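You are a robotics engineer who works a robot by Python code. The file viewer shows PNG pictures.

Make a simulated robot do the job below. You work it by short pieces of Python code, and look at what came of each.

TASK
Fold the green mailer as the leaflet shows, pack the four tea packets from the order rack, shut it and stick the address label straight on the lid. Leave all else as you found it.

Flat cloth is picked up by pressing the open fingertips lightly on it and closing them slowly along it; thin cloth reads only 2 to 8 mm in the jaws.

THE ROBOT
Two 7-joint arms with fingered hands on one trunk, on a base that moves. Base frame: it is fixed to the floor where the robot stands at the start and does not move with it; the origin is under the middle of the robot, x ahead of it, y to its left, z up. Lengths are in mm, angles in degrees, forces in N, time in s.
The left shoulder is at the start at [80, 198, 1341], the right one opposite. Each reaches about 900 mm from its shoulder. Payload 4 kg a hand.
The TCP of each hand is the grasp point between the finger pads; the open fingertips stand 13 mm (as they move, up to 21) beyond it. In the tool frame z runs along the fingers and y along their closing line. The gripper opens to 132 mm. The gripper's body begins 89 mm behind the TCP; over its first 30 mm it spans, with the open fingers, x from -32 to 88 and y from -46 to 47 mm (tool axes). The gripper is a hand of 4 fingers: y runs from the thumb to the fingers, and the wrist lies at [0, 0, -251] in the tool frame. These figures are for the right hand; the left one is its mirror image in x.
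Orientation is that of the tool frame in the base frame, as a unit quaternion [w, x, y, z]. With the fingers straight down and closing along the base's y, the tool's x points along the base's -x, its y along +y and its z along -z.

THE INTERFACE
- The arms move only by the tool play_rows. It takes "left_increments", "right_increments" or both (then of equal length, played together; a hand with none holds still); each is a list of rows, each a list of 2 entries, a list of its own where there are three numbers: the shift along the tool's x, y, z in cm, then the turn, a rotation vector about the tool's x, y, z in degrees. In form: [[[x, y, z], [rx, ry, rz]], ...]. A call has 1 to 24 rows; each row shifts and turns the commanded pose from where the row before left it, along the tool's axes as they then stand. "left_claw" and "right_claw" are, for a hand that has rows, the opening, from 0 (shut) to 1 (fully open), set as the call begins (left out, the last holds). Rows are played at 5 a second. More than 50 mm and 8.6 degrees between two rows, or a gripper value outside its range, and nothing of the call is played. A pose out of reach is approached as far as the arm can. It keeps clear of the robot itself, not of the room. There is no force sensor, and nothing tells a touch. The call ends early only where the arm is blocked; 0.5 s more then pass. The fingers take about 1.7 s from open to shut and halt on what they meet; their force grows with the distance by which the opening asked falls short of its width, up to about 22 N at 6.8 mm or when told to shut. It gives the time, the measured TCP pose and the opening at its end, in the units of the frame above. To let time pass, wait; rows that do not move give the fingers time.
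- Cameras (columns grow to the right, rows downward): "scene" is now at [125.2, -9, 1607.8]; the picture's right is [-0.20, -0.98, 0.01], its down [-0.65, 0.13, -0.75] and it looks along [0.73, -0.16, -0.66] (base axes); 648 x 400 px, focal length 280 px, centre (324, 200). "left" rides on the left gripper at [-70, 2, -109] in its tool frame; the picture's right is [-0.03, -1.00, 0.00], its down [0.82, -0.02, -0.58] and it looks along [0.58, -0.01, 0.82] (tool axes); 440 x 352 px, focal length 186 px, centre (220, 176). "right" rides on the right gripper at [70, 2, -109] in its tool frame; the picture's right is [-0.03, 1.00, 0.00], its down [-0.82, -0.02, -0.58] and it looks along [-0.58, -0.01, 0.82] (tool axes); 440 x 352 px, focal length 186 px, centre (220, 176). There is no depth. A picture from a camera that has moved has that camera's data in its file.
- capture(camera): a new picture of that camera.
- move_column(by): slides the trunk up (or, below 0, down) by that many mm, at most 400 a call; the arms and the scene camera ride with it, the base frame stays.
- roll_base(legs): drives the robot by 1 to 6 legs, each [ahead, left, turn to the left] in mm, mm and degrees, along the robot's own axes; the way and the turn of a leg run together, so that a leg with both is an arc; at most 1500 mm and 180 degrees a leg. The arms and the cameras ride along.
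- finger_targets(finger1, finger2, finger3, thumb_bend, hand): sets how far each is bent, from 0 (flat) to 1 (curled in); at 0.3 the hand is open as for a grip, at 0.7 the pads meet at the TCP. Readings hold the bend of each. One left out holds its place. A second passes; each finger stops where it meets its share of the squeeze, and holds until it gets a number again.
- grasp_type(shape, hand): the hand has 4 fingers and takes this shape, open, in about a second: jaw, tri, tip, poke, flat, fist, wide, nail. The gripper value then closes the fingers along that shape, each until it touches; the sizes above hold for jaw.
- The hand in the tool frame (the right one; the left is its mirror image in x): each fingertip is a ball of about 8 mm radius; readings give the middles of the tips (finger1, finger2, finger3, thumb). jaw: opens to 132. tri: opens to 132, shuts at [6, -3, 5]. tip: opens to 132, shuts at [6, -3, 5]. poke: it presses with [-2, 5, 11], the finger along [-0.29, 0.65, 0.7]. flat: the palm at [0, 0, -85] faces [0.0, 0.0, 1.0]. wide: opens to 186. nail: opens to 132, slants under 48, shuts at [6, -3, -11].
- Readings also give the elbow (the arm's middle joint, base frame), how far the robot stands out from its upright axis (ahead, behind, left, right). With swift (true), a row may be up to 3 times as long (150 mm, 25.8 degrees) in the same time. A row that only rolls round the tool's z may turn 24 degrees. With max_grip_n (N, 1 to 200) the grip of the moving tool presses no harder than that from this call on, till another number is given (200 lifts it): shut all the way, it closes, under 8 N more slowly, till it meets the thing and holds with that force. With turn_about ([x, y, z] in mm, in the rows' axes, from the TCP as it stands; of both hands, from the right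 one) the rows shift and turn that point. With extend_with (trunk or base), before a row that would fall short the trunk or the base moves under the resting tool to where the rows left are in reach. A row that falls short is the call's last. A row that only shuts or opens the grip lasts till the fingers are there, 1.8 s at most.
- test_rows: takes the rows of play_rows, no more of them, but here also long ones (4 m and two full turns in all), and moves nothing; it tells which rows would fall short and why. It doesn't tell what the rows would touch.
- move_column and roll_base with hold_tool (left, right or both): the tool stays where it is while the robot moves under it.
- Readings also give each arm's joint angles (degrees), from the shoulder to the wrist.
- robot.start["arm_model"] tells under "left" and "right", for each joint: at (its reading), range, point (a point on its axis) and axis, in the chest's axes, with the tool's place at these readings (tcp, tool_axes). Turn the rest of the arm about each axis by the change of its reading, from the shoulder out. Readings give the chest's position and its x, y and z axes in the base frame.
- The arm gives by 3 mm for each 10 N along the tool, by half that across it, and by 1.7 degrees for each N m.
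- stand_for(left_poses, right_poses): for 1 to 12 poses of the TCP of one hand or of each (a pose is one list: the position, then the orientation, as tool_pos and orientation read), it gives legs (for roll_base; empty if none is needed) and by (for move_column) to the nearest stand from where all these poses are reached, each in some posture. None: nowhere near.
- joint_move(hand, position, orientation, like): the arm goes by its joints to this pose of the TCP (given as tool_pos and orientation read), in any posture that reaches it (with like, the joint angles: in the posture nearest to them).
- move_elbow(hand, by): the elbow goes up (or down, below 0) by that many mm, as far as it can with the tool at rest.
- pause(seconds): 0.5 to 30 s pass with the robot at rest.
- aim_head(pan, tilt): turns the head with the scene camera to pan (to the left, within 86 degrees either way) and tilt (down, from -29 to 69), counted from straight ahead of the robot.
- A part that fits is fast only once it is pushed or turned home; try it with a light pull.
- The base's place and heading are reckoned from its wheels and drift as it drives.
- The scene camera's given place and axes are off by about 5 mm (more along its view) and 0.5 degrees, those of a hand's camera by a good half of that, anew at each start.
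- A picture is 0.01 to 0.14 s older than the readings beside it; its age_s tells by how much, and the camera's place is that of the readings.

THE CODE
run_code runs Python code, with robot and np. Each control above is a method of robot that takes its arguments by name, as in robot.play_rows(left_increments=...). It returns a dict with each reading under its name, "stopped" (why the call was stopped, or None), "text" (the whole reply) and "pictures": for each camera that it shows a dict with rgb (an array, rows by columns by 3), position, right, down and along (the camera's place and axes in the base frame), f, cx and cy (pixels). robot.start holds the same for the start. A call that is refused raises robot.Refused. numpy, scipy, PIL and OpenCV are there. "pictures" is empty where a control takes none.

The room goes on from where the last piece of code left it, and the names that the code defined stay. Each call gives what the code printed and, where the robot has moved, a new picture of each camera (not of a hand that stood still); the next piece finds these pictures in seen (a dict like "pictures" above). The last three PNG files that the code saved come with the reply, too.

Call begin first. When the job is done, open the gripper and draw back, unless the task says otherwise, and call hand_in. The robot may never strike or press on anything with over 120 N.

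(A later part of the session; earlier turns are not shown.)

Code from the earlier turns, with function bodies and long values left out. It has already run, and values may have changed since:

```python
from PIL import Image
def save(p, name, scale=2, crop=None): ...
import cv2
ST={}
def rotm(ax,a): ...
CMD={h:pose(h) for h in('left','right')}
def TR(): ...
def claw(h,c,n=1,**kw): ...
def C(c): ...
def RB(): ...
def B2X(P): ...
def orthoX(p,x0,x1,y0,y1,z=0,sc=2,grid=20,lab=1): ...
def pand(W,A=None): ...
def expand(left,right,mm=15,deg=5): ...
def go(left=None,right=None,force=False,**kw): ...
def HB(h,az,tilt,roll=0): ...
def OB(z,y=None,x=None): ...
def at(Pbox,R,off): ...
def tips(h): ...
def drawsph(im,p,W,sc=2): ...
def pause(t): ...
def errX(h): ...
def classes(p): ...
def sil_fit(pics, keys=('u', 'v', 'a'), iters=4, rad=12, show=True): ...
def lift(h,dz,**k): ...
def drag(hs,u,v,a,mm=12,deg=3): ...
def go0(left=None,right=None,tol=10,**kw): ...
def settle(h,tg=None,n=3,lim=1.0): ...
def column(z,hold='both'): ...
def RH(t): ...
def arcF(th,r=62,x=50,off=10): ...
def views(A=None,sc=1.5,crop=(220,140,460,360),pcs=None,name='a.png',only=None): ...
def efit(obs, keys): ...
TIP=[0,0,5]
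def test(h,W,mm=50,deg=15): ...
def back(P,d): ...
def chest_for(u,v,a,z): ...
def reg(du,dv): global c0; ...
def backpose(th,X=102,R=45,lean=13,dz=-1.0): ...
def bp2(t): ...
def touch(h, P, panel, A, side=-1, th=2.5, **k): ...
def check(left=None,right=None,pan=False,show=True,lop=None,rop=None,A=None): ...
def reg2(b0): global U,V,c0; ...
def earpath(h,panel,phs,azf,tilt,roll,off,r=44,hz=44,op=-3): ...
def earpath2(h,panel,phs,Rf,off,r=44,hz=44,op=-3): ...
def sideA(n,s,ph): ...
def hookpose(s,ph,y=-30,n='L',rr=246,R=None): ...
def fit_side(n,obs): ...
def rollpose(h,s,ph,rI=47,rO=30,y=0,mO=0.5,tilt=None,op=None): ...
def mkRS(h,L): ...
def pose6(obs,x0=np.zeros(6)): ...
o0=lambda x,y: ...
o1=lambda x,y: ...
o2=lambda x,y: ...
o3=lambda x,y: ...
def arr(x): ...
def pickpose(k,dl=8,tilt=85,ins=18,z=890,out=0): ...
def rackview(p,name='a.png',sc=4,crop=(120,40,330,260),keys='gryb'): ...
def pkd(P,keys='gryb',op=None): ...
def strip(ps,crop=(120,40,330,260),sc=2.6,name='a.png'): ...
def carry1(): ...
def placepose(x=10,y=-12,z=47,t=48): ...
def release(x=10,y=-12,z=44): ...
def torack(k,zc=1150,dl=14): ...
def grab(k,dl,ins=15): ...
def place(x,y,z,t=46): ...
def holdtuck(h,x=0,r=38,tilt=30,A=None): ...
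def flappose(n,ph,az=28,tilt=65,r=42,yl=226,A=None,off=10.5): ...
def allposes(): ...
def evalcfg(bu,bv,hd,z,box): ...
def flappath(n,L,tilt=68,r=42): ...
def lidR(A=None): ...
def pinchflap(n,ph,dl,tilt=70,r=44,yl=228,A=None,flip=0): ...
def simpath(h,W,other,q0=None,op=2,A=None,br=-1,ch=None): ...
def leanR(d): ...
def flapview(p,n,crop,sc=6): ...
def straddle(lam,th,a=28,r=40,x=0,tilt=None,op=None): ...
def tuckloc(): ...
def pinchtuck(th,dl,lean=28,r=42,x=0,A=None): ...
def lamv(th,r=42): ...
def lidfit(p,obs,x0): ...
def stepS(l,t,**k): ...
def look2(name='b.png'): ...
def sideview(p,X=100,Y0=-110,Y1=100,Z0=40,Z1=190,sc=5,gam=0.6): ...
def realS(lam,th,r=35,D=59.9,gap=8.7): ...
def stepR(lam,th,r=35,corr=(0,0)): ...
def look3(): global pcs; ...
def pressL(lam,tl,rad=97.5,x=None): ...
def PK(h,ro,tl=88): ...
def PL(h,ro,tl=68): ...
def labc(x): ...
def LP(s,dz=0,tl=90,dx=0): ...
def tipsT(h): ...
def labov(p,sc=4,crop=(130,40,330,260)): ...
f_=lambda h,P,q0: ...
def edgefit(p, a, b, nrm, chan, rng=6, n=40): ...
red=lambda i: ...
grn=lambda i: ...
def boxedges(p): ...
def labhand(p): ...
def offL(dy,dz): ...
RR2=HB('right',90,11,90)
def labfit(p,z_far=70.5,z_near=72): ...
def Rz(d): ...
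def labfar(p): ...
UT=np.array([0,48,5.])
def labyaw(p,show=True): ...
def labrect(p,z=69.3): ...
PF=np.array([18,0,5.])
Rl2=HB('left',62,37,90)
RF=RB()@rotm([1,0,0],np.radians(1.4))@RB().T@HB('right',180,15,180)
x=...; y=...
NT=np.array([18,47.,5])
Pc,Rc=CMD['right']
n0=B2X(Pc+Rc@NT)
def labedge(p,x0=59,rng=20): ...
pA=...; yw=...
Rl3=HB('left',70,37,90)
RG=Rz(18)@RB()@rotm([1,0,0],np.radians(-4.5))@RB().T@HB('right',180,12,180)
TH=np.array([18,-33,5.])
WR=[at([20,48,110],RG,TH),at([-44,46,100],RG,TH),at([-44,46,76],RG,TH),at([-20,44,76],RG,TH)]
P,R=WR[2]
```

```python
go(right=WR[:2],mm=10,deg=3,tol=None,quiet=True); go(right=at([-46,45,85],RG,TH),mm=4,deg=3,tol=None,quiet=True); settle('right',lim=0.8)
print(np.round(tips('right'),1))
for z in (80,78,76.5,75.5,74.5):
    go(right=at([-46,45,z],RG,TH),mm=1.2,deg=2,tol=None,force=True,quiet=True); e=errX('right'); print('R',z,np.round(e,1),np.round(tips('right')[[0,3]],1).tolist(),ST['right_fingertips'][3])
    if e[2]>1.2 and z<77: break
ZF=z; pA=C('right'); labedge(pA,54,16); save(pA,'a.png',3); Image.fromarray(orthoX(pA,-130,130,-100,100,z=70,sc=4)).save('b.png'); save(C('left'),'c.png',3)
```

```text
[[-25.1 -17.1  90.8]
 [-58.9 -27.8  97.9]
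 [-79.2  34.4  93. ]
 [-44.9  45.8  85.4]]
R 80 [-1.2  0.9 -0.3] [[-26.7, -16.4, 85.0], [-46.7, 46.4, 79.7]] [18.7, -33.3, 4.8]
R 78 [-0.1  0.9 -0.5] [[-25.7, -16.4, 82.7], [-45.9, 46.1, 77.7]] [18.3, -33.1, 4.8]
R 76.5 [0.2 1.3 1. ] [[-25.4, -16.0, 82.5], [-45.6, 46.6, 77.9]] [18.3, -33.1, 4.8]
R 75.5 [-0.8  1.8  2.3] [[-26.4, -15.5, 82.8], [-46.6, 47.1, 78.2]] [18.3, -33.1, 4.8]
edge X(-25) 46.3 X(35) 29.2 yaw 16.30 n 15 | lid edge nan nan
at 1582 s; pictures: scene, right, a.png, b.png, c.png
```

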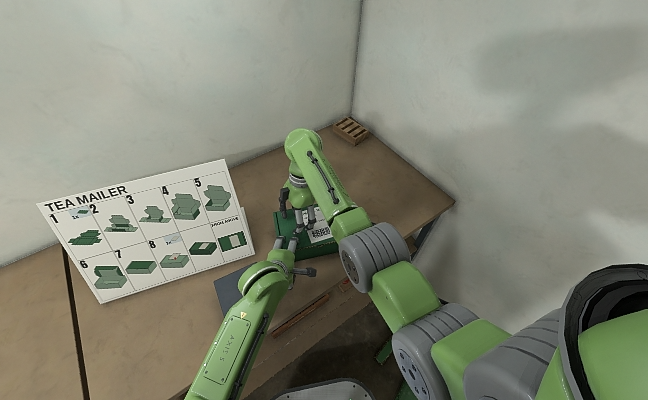

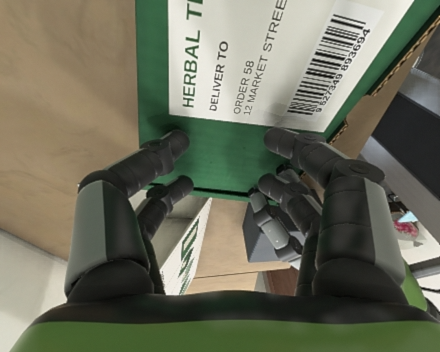

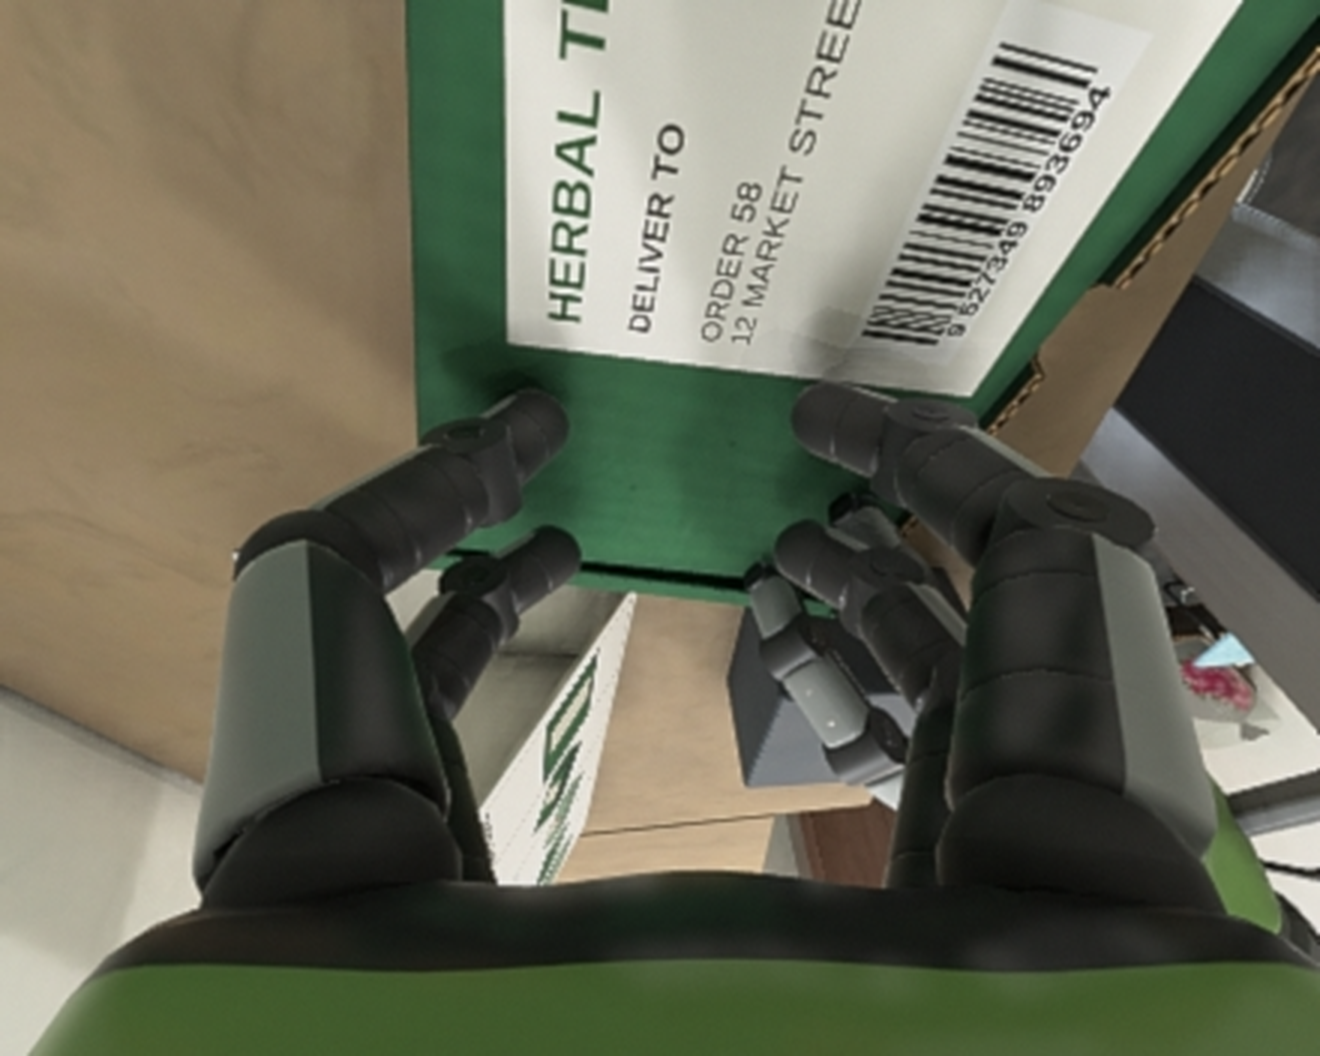

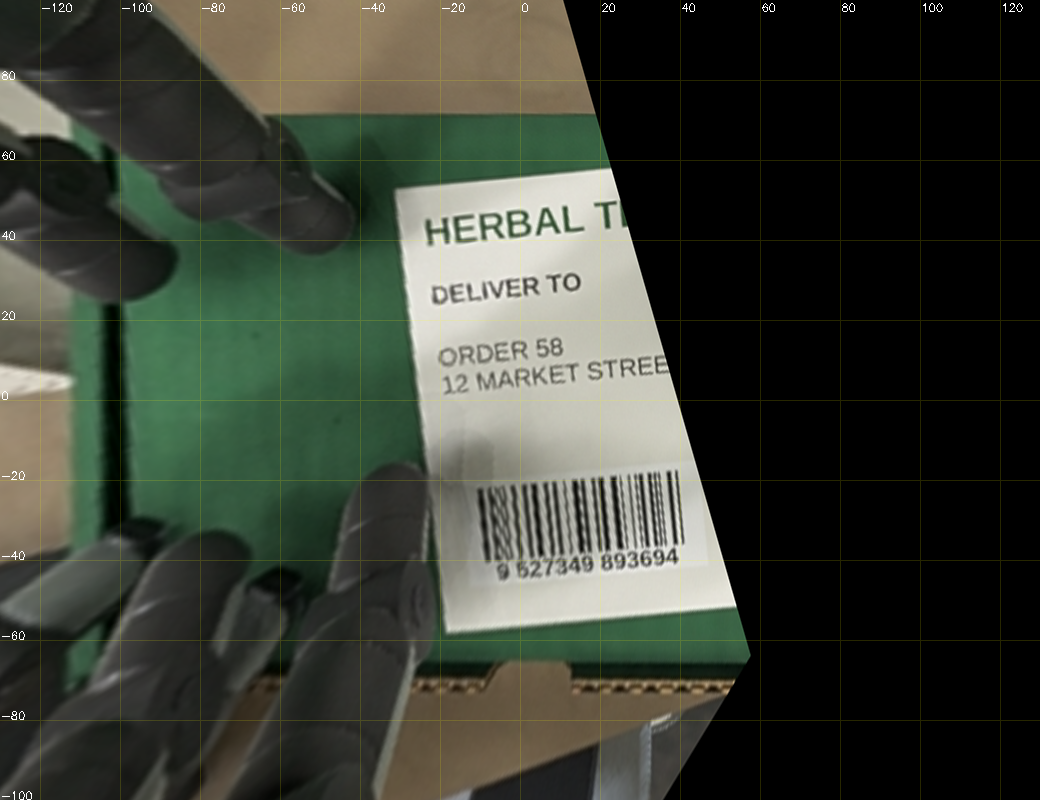

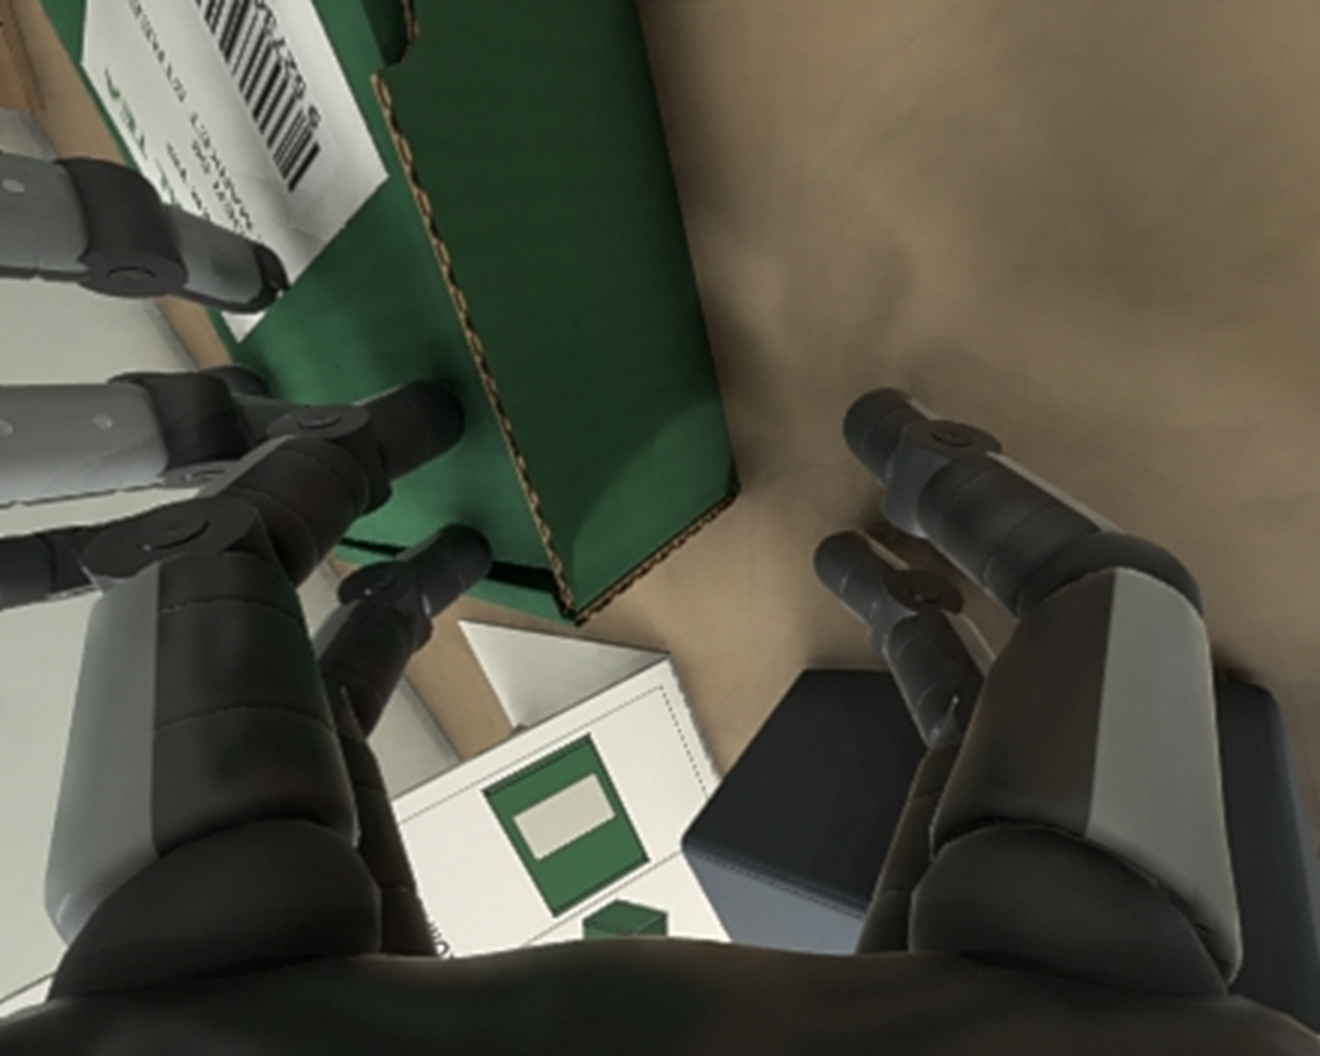

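```python
def labtop(p):
    l=edgefit(p,[-22,-2,69],[-22,32,69.8],[1,0,0],red,12); t=edgefit(p,[-12,56,70.3],[18,56,70.3],[0,1,0],red,6); b_=edgefit(p,[-30,71.5,70.5],[14,71.5,70.5],[0,1,0],red,4); n=edgefit(p,[-10,-56,67.7],[45,-56,67.7],[0,1,0],red,7)
    bk=np.degrees((b_[1]-b_[0])/44); o=[np.degrees(-(l[1]-l[0])/34)-bk,np.degrees((t[1]-t[0])/30)-bk,np.degrees((n[1]-n[0])/55)-bk]
    print('   yaw',np.round(o,2),'back %.2f'%bk,'left X(15) %.1f'%(-22+np.mean(l[:2])),'back margin %.1f'%(71.5+np.mean(b_[:2])-56-np.mean(t[:2])),[l[2],t[2],n[2]]); return np.nanmedian(o)
labtop(pA)
x,y=-46,45
for x,y in ((-41,42),(-37,41),(-34,41),(-32,41)):
    go(right=at([x,y,76.0],RG,TH),mm=0.7,deg=2,tol=None,force=True,quiet=True); print(x,np.round(errX('right'),1),np.round(tips('right')[3],1)); pA=C('right'); yw=labtop(pA)
    if yw<3.5: break
Image.fromarray(orthoX(pA,-130,130,-100,100,z=70,sc=4)).save('b.png')
```

```text
yaw [5.58 5.47 5.29] back 0.09 left X(15) -27.5 back margin 15.5 [34, 40, 40]
-41 [-1.  -0.3  1.9] [-42.6  44.1  78. ]
   yaw [5.96 5.51 5.61] back -0.05 left X(15) -28.9 back margin 15.6 [33, 40, 40]
-37 [0.6 1.3 1.2] [-35.7  40.8  77.6]
   yaw [5.4  5.52 5.59] back -0.00 left X(15) -28.3 back margin 15.5 [35, 40, 40]
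-34 [0.1 1.7 1.9] [-33.2  41.2  78.2]
   yaw [5.79 5.6  5.65] back -0.14 left X(15) -28.3 back margin 15.4 [37, 40, 40]
-32 [-0.4 -0.1  0.8] [-31.3  40.6  77.7]
   yaw [5.67 5.51 5.63] back -0.15 left X(15) -28.2 back margin 15.3 [36, 40, 40]
at 1589 s; pictures: scene, right, b.png
```

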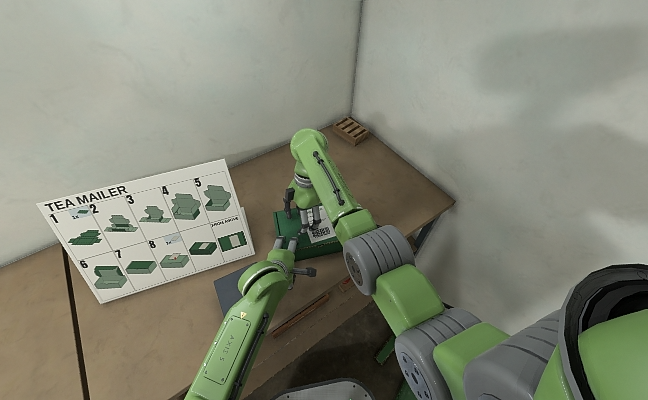

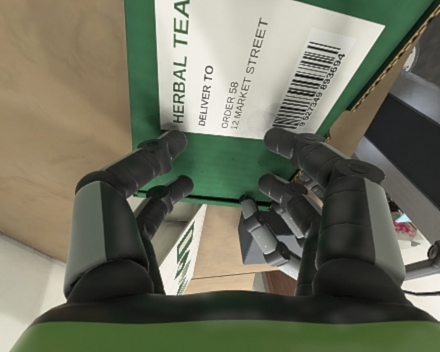

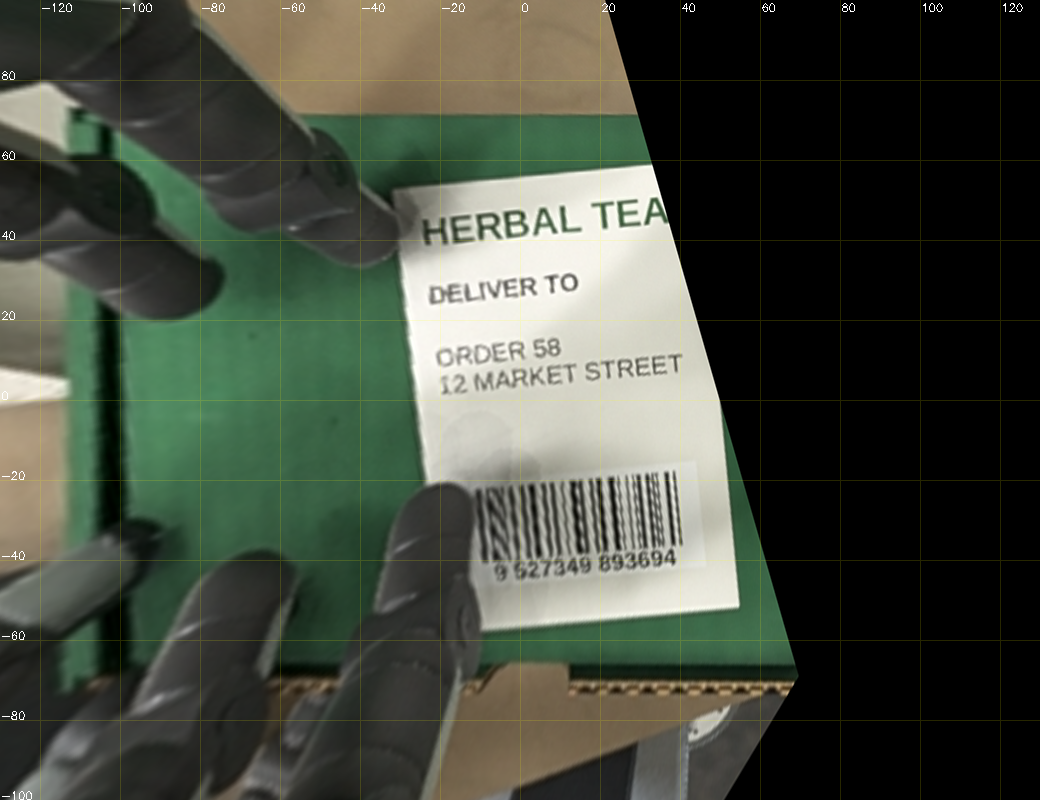

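```python
x=-32
for i in range(9):
    x+=min(2,max(0.7,yw*0.9))
    go(right=at([x,41,75.8],RG,TH),mm=0.5,deg=2,tol=None,force=True,quiet=True); print(round(x,1),np.round(errX('right'),1),np.round(tips('right')[3],1)); pA=C('right'); yw=labtop(pA)
    if yw<0.6 or (i==3 and yw>5.2): break
Image.fromarray(orthoX(pA,-130,130,-100,100,z=70,sc=4)).save('b.png')
```

```text
-30 [-1.9  0.9  2.3] [-32.2  42.9  78.5]
   yaw [5.42 5.05 3.44] back -0.07 left X(15) -25.5 back margin 15.5 [39, 40, 39]
-28 [-1.   0.5  1.8] [-29.8  41.9  76.9]
   yaw [4.46 4.16 2.13] back -0.06 left X(15) -24.7 back margin 15.6 [37, 40, 40]
-26 [ 0.3 -0.2  1.9] [-25.1  40.8  77.7]
   yaw [ 2.89  2.81 -0.86] back -0.04 left X(15) -22.4 back margin 15.6 [40, 40, 38]
-24 [0.7 1.1 2.1] [-22.9  41.7  78.1]
   yaw [ 2.74  2.48 -2.88] back -0.02 left X(15) -21.6 back margin 15.8 [40, 40, 38]
-22 [-2.1 -0.6  2.3] [-22.9  40.9  78.9]
   yaw [ 1.79  1.61 -3.47] back 0.03 left X(15) -20.2 back margin 15.8 [38, 40, 39]
-20.6 [1.7 0.1 2.1] [-19.   42.3  77.3]
   yaw [0.58 0.16 0.7 ] back -0.11 left X(15) -15.6 back margin 15.3 [40, 40, 32]
at 1596 s; pictures: scene, right, b.png
```

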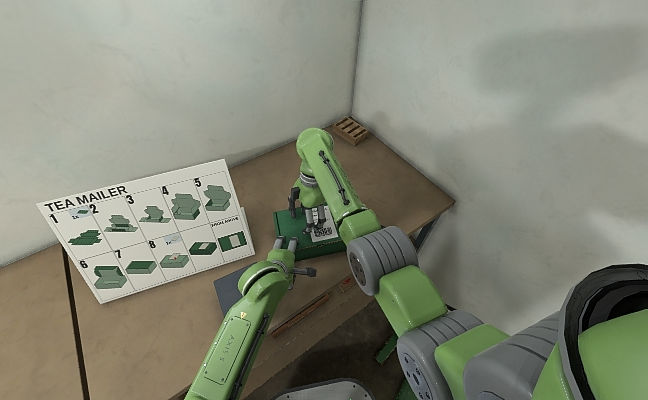

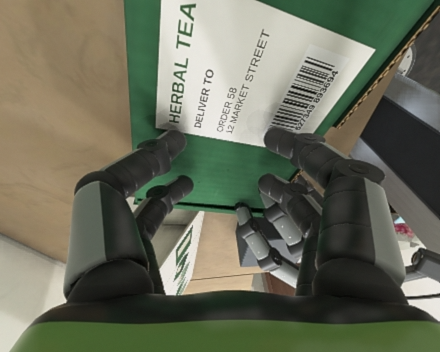

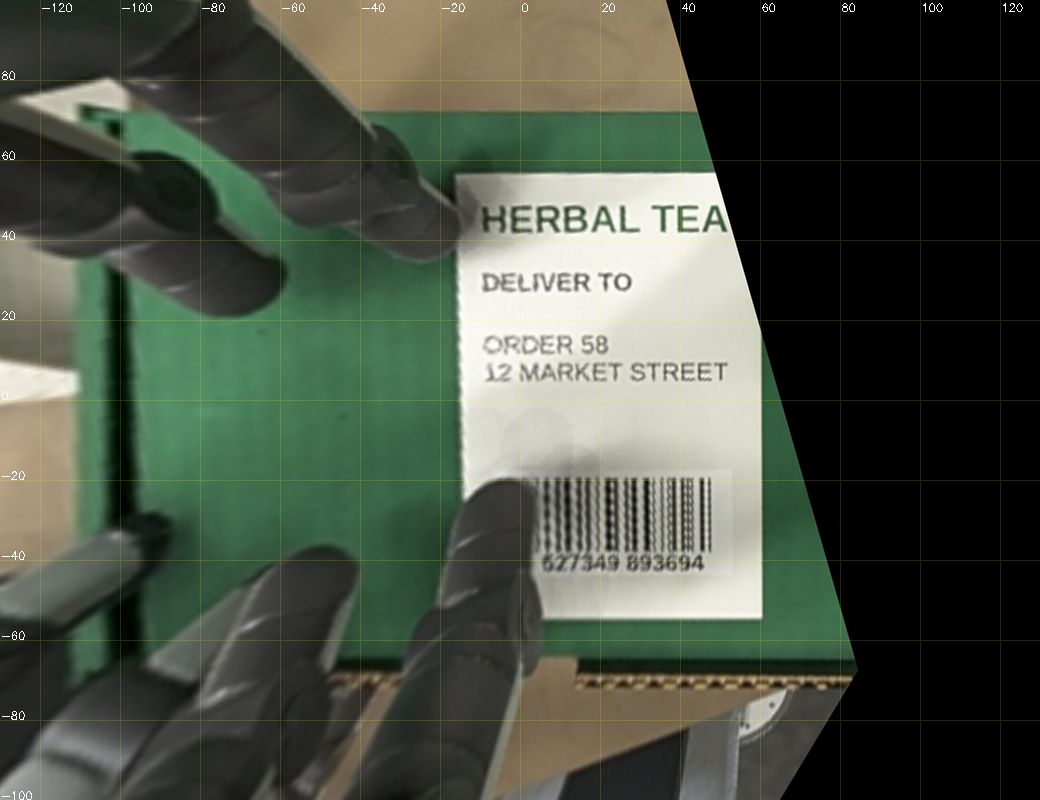

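```python
go(right=[at([-23,41,77],RG,TH),at([-27,41,82],RG,TH)],mm=1.0,deg=2,tol=None,force=True,quiet=True)
go(right=[at([-27,43,105],RG,TH),at([30,45,130],RG,TH),at([80,10,190],RR2,TIP)],mm=10,deg=4,tol=None,quiet=True)
claw('right',1.0,5); pause(0.5)
pA=C('right'); labrect(pA); boxedges(pA); Image.fromarray(orthoX(pA,-130,130,-100,100,z=69.5,sc=4)).save('a.png')
```

```text
centre 21.3 0.5 size 79 x 117 yaw by edges [0.41 0.64 0.09 0.36]
back [-0.37 -0.46 40.  ] ang -0.03 | left [ 2.14  0.01 39.  ] ang 1.06 | right gap [ 0.37  0.93 40.  ] ang -0.28
at 1605 s; pictures: scene, right, a.png
```

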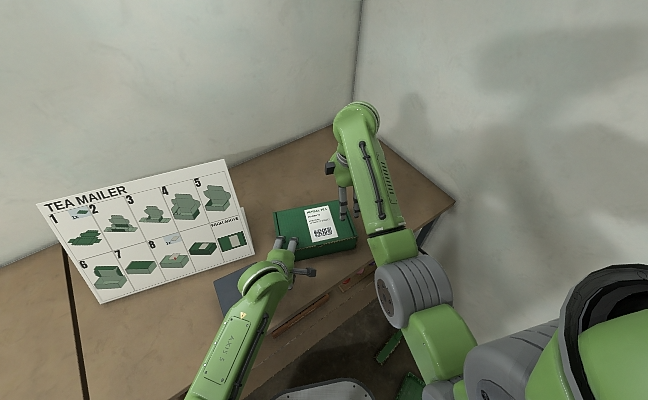

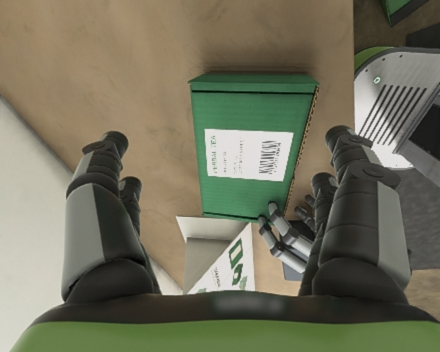

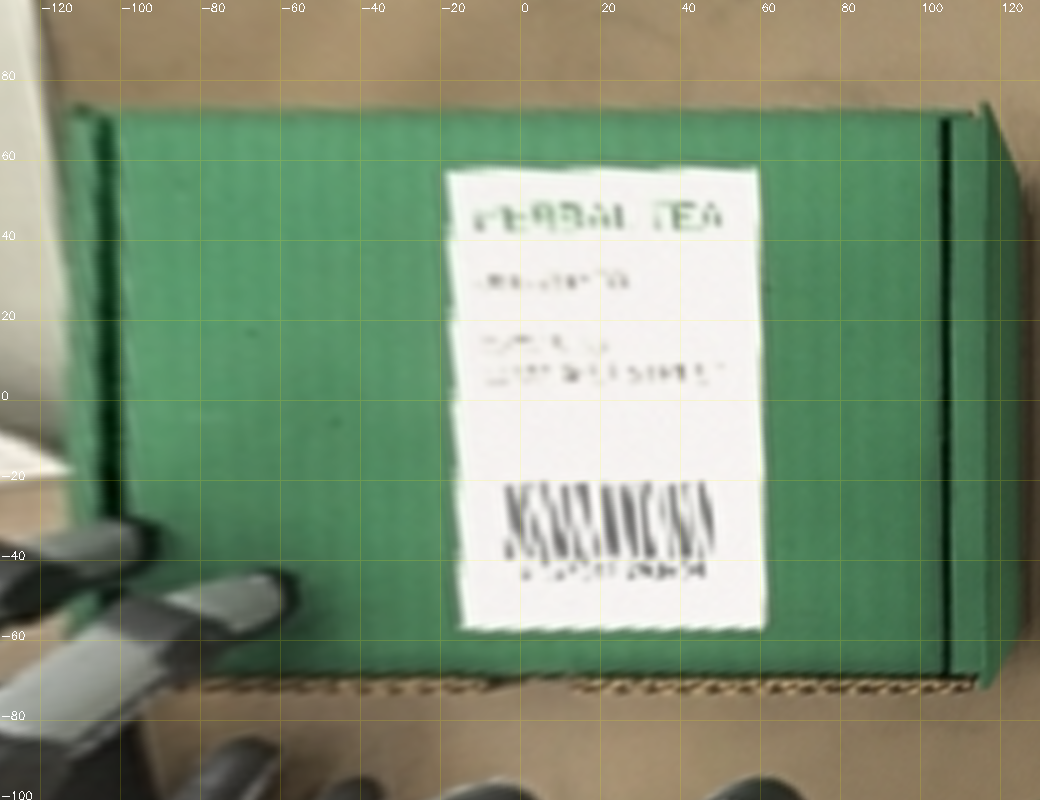

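```python
go(left=at([-79,-46,100],Rl3,UT),mm=4,deg=2,tol=None,force=True,quiet=True)
RW=at([190,10,170],HB('right',180,15,180),TIP); check(right=RW); go(right=RW,mm=20,deg=5,tol=None,quiet=True)
R22=HB('left',90,24,90); U2=np.array([0,74,5.])
W=[at([-40,-30,140],HB('left',80,30,90),UT),at([20,0,115],R22,U2)]
check(left=W,lop=132); test('left',W+[at([20,0,70],R22,U2),at([20,40,70],R22,U2),at([20,-40,70],R22,U2)])
check(left=W+[at([20,0,70],R22,U2),at([20,40,70],R22,U2),at([20,-40,70],R22,U2)],lop=132)
```

```text
check {} ik {'right': 0.0} {'right': [13, 19, 63, 24, 70, -141, -137]}
check {'l.table': 32, 'l.disp': 30} ik {'left': 0.0} {'left': [-42, -13, 73, 42, 14, -101, 77]}
every row is in reach
check {'l.table': 4, 'l.disp': 30} ik {'left': 0.2} {'left': [-46, -20, 71, 45, 11, -96, 80]}
at 1609 s; pictures: scene, right, left
```

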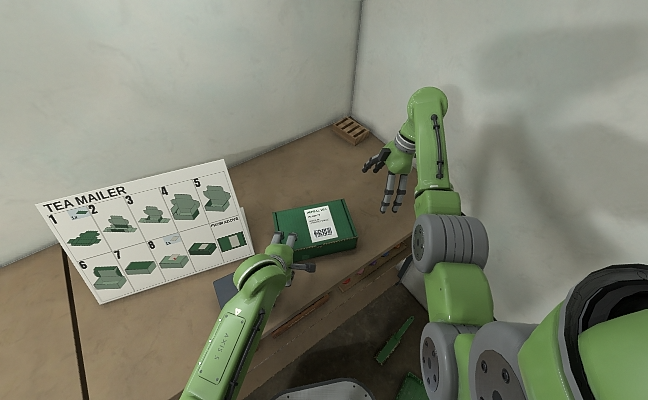

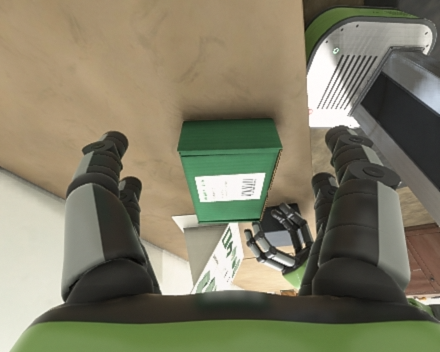

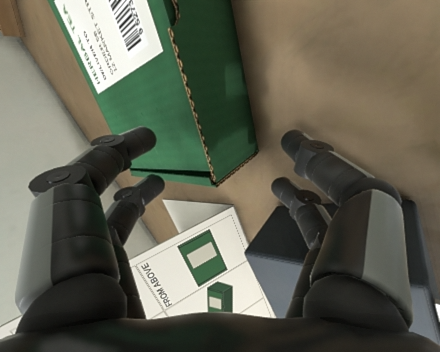

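```python
R22=HB('left',90,22,90)
go(left=W[0],mm=12,deg=4,tol=None,quiet=True); claw('left',1.0,4)
go(left=[at([20,0,115],R22,U2),at([20,0,88],R22,U2)],mm=10,deg=3,tol=None,force=True,quiet=True); settle('left',lim=0.8)
print(np.round(tips('left'),1))
save(C('right'),'a.png',5,(140,100,340,280)); save(C('left'),'b.png',3)
```

```text
[[  38.9   -0.8   87.8]
 [   3.    -0.5   87.7]
 [   2.9 -137.9   31.8]
 [  38.5 -137.2   32. ]]
at 1617 s; pictures: scene, left, a.png, b.png
```

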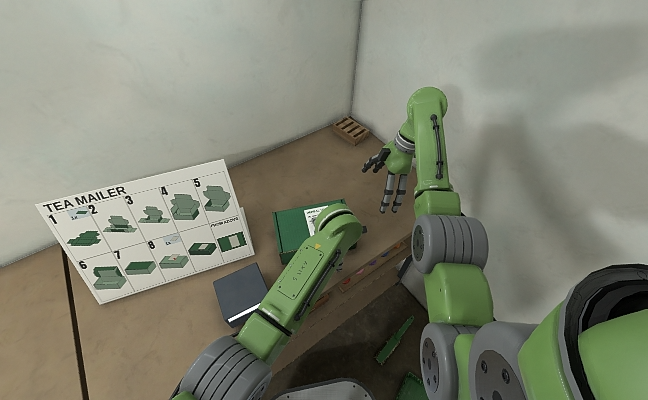

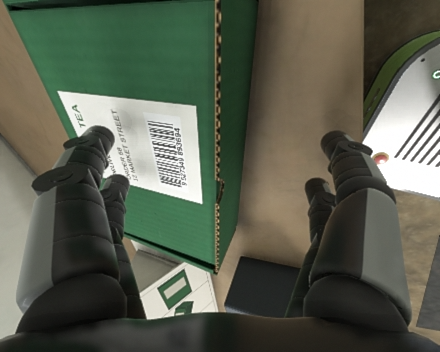

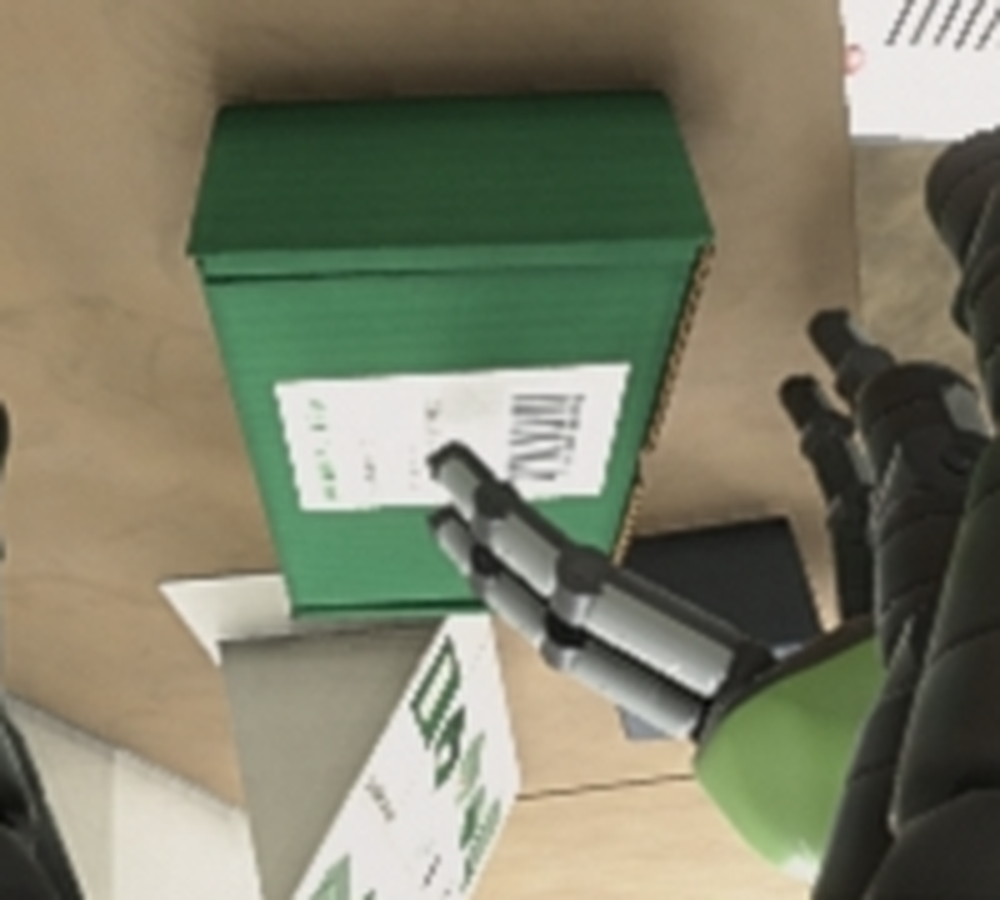

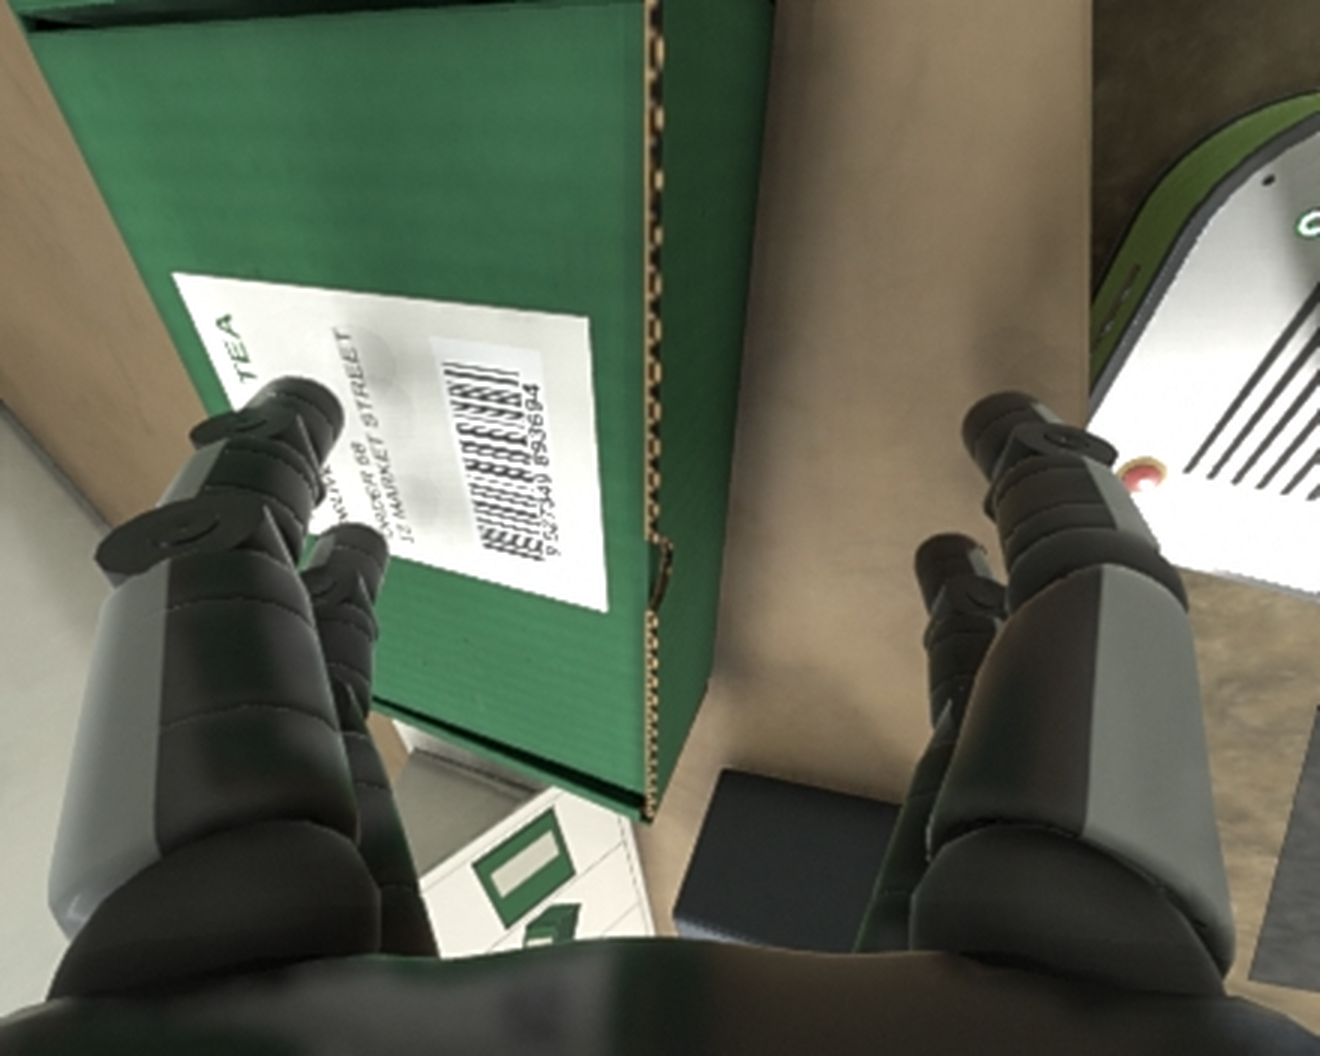

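```python
def labchk(p):
    r=edgefit(p,[59,-50,67.9],[59,50,70.2],[1,0,0],red,6); t=edgefit(p,[28,57,70.3],[55,57,70.3],[0,1,0],red,6); b_=edgefit(p,[-90,71.5,70.5],[95,71.5,70.5],[0,1,0],red,5)
    g=edgefit(p,[114,-55,70.5],[114,55,70.5],[1,0,0],lambda i:i[...,1],3)
    print('   yaw right edge %.2f box back %.2f | right X %.1f wall X %.1f back margin %.1f'%(np.degrees(-(r[1]-r[0])/100),np.degrees((b_[1]-b_[0])/185),59+np.mean(r[:2]),114+np.mean(g[:2]),71.5+np.mean(b_[:2])-57-np.mean(t[:2])))
labchk(C('right'))
for z in (80,76,73.5,71.5,69.5,67.5,66):
    go(left=at([20,0,z],R22,U2),mm=1.5,deg=2,tol=None,force=True,quiet=True); e=errX('left'); print(z,np.round(e,1),np.round(tips('left')[:2],1).tolist(),ST['left_fingertips'][:2]); labchk(C('right'))
    if e[2]>4.2: break
pause(2); labchk(C('right')); save(C('right'),'a.png',5,(140,100,340,280))
```

```text
yaw right edge 0.50 box back -0.02 | right X 60.0 wall X 115.2 back margin 14.7
80 [-0.   0.4  0.1] [[38.1, -0.2, 80.2], [2.2, 0.1, 80.1]] [[-17.8, 73.5, 4.8], [18.1, 73.6, 4.8]]
   yaw right edge 0.52 box back -0.03 | right X 60.0 wall X 115.2 back margin 14.7
76 [ 0.8 -3.3  0.1] [[38.9, -3.9, 76.2], [3.0, -3.6, 76.1]] [[-17.8, 73.5, 4.8], [18.1, 73.6, 4.8]]
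   yaw right edge 0.55 box back -0.03 | right X 60.1 wall X 115.2 back margin 14.7
73.5 [ 0.5 -2.3  0.4] [[38.8, -3.0, 73.8], [2.9, -2.6, 73.8]] [[-17.8, 73.5, 4.8], [18.1, 73.6, 4.8]]
   yaw right edge 0.58 box back -0.02 | right X 60.0 wall X 115.1 back margin 14.7
71.5 [ 1.2 -2.2  1.7] [[40.4, -1.3, 73.5], [3.5, -1.4, 74.5]] [[-18.8, 75.1, 5.2], [18.1, 75.2, 4.0]]
   yaw right edge 0.64 box back -0.04 | right X 60.1 wall X 115.2 back margin 14.6
69.5 [ 1.3 -2.1  3.1] [[40.4, -1.2, 73.3], [3.5, -1.4, 74.4]] [[-18.8, 75.1, 5.2], [18.1, 75.2, 4.0]]
   yaw right edge 0.59 box back -0.05 | right X 60.2 wall X 115.2 back margin 14.7
67.5 [ 1.  -2.   4.3] [[39.9, -1.3, 72.9], [3.0, -1.5, 74.0]] [[-18.8, 75.1, 5.2], [18.1, 75.2, 4.0]]
   yaw right edge 0.78 box back -0.05 | right X 60.2 wall X 115.3 back margin 14.8
   yaw right edge 0.76 box back -0.03 | right X 60.1 wall X 115.3 back margin 14.8
at 1625 s; pictures: scene, left, a.png
```

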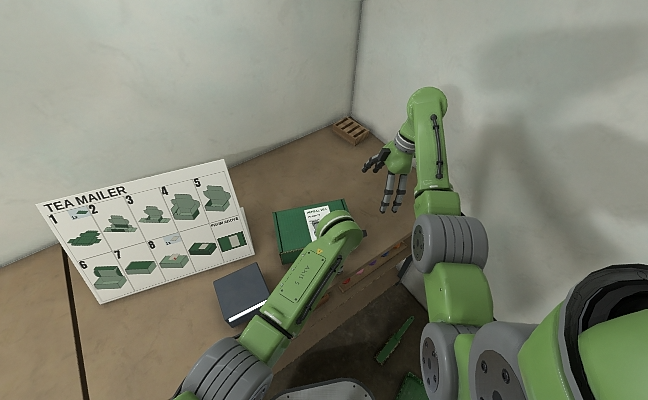

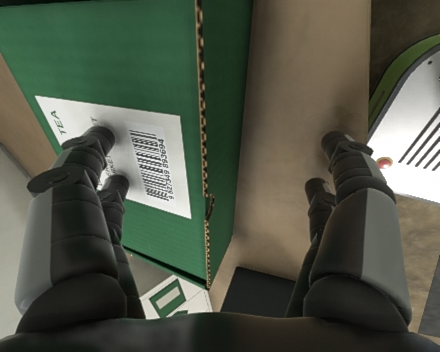

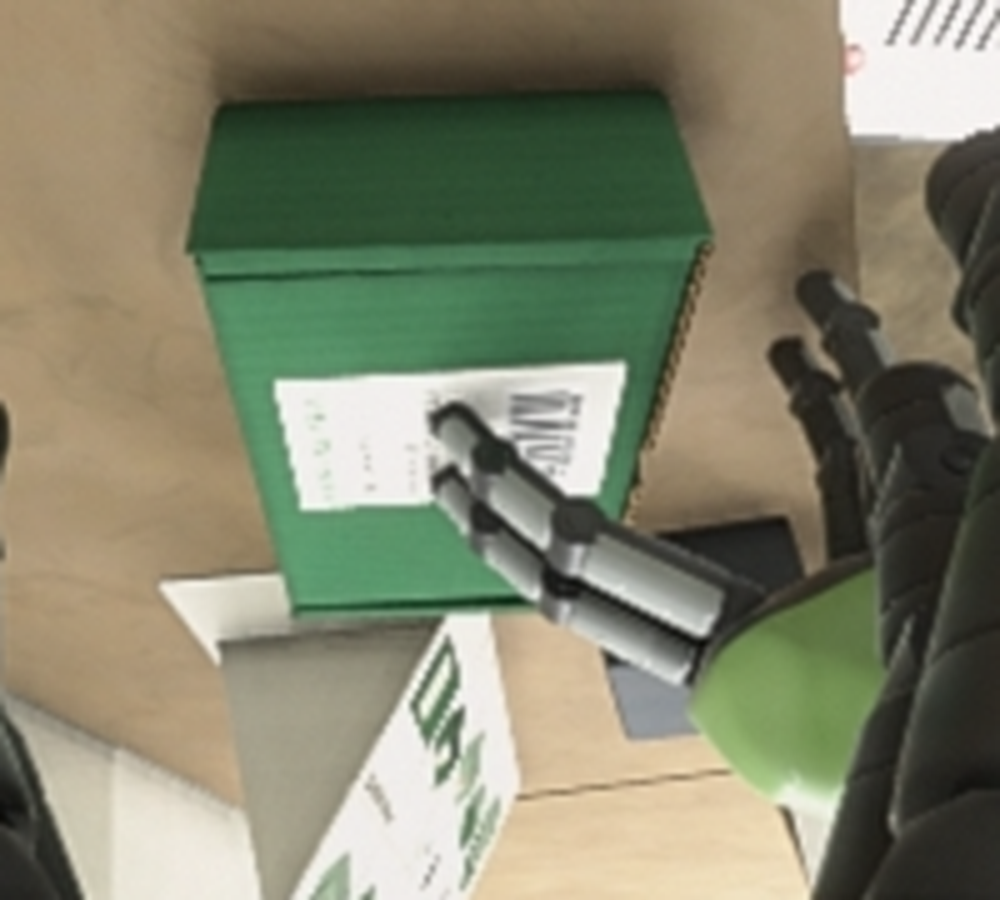

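```python
def presslab(x,y):
    zc=73.8+0.024*y
    go(left=at([x,y,zc+12],R22,U2),mm=8,deg=2,tol=None,force=True,quiet=True)
    for dz in (3,0,-2,-4,-6,-7.5):
        go(left=at([x,y,zc+dz],R22,U2),mm=1.8,deg=2,tol=None,force=True,quiet=True); e=errX('left')
        if e[2]>4.2: break
    print(x,y,dz,np.round(e,1),np.round(tips('left')[:2],1).tolist()); pause(1.5); labchk(C('right'))
    go(left=at([x,y,zc+12],R22,U2),mm=2.5,deg=2,tol=None,force=True,quiet=True); labchk(C('right'))
go(left=at([20,0,86],R22,U2),mm=2,deg=2,tol=None,force=True,quiet=True); labchk(C('right'))
presslab(20,42); presslab(20,-40)
save(C('right'),'a.png',5,(140,100,340,280))
```

```text
yaw right edge 0.57 box back -0.01 | right X 61.4 wall X 115.6 back margin 14.6
20 42 -7.5 [ 2.4 -0.5  5.1] [[40.3, 42.2, 74.2], [4.1, 42.3, 74.3]]
   yaw right edge 0.27 box back -0.00 | right X 62.0 wall X 115.6 back margin 14.3
   yaw right edge 0.89 box back 0.06 | right X 59.6 wall X 115.0 back margin 14.6
20 -40 -7.5 [ 1.7 -2.3  5.2] [[39.1, -41.8, 71.7], [3.7, -40.9, 72.8]]
   yaw right edge 1.07 box back 0.02 | right X 60.5 wall X 115.4 back margin 14.6
   yaw right edge 0.59 box back 0.01 | right X 60.3 wall X 115.3 back margin 14.6
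at 1649 s; pictures: scene, left, a.png
```

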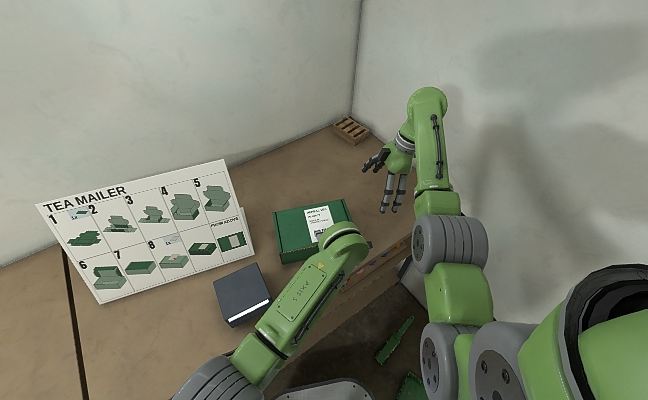

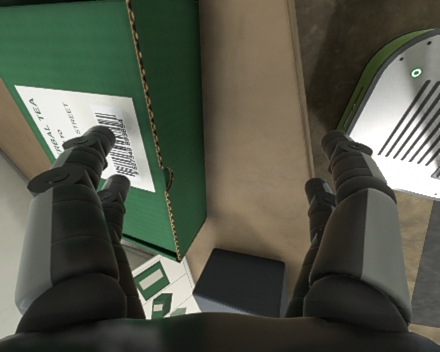

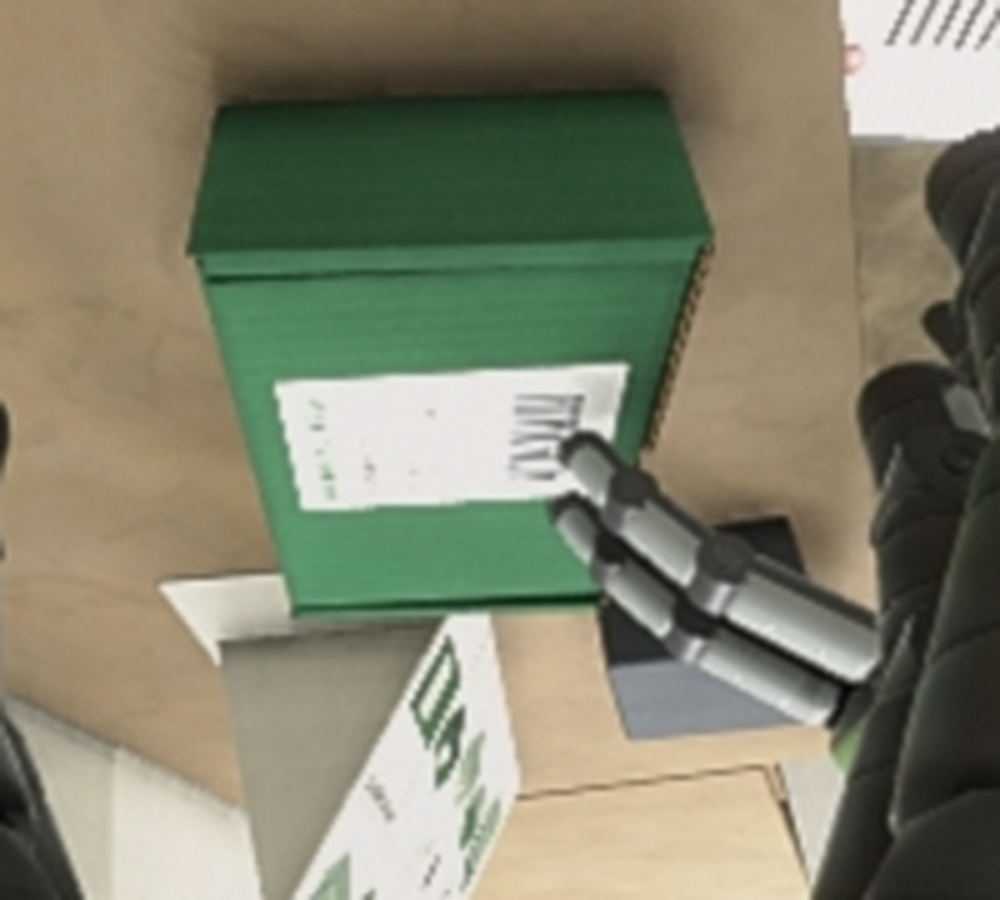

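```python
go(left=at([20,0,86],R22,U2),mm=8,deg=2,tol=None,force=True,quiet=True)
for z in (77,74,72.3):
    go(left=at([20,0,z],R22,U2),mm=1.8,deg=2,tol=None,force=True,quiet=True)
print(np.round(errX('left'),1)); q0=C('right'); l0=C('left'); labchk(q0)
go(left=at([20,-6,72.3],R22,U2),mm=0.8,deg=2,tol=None,force=True,quiet=True); print(np.round(errX('left'),1),np.round(tips('left')[:2],1).tolist()); q1=C('right'); l1=C('left'); labchk(q1)
Image.fromarray(np.vstack([orthoX(q,-130,130,-100,100,z=69.5,sc=3) for q in (q0,q1)])).save('a.png')
Image.fromarray(np.hstack([cv2.resize(p['rgb'][:290,:280],None,fx=3,fy=3,interpolation=cv2.INTER_CUBIC) for p in (l0,l1)])).save('b.png')
```

```text
[ 0.3 -1.4  1.3]
   yaw right edge 0.63 box back 0.03 | right X 60.3 wall X 115.3 back margin 14.6
[-0.2 -2.7  1.5] [[37.9, -8.8, 74.2], [2.3, -8.8, 73.9]]
   yaw right edge 0.70 box back -0.01 | right X 60.3 wall X 115.3 back margin 14.6
at 1655 s; pictures: scene, left, a.png, b.png
```

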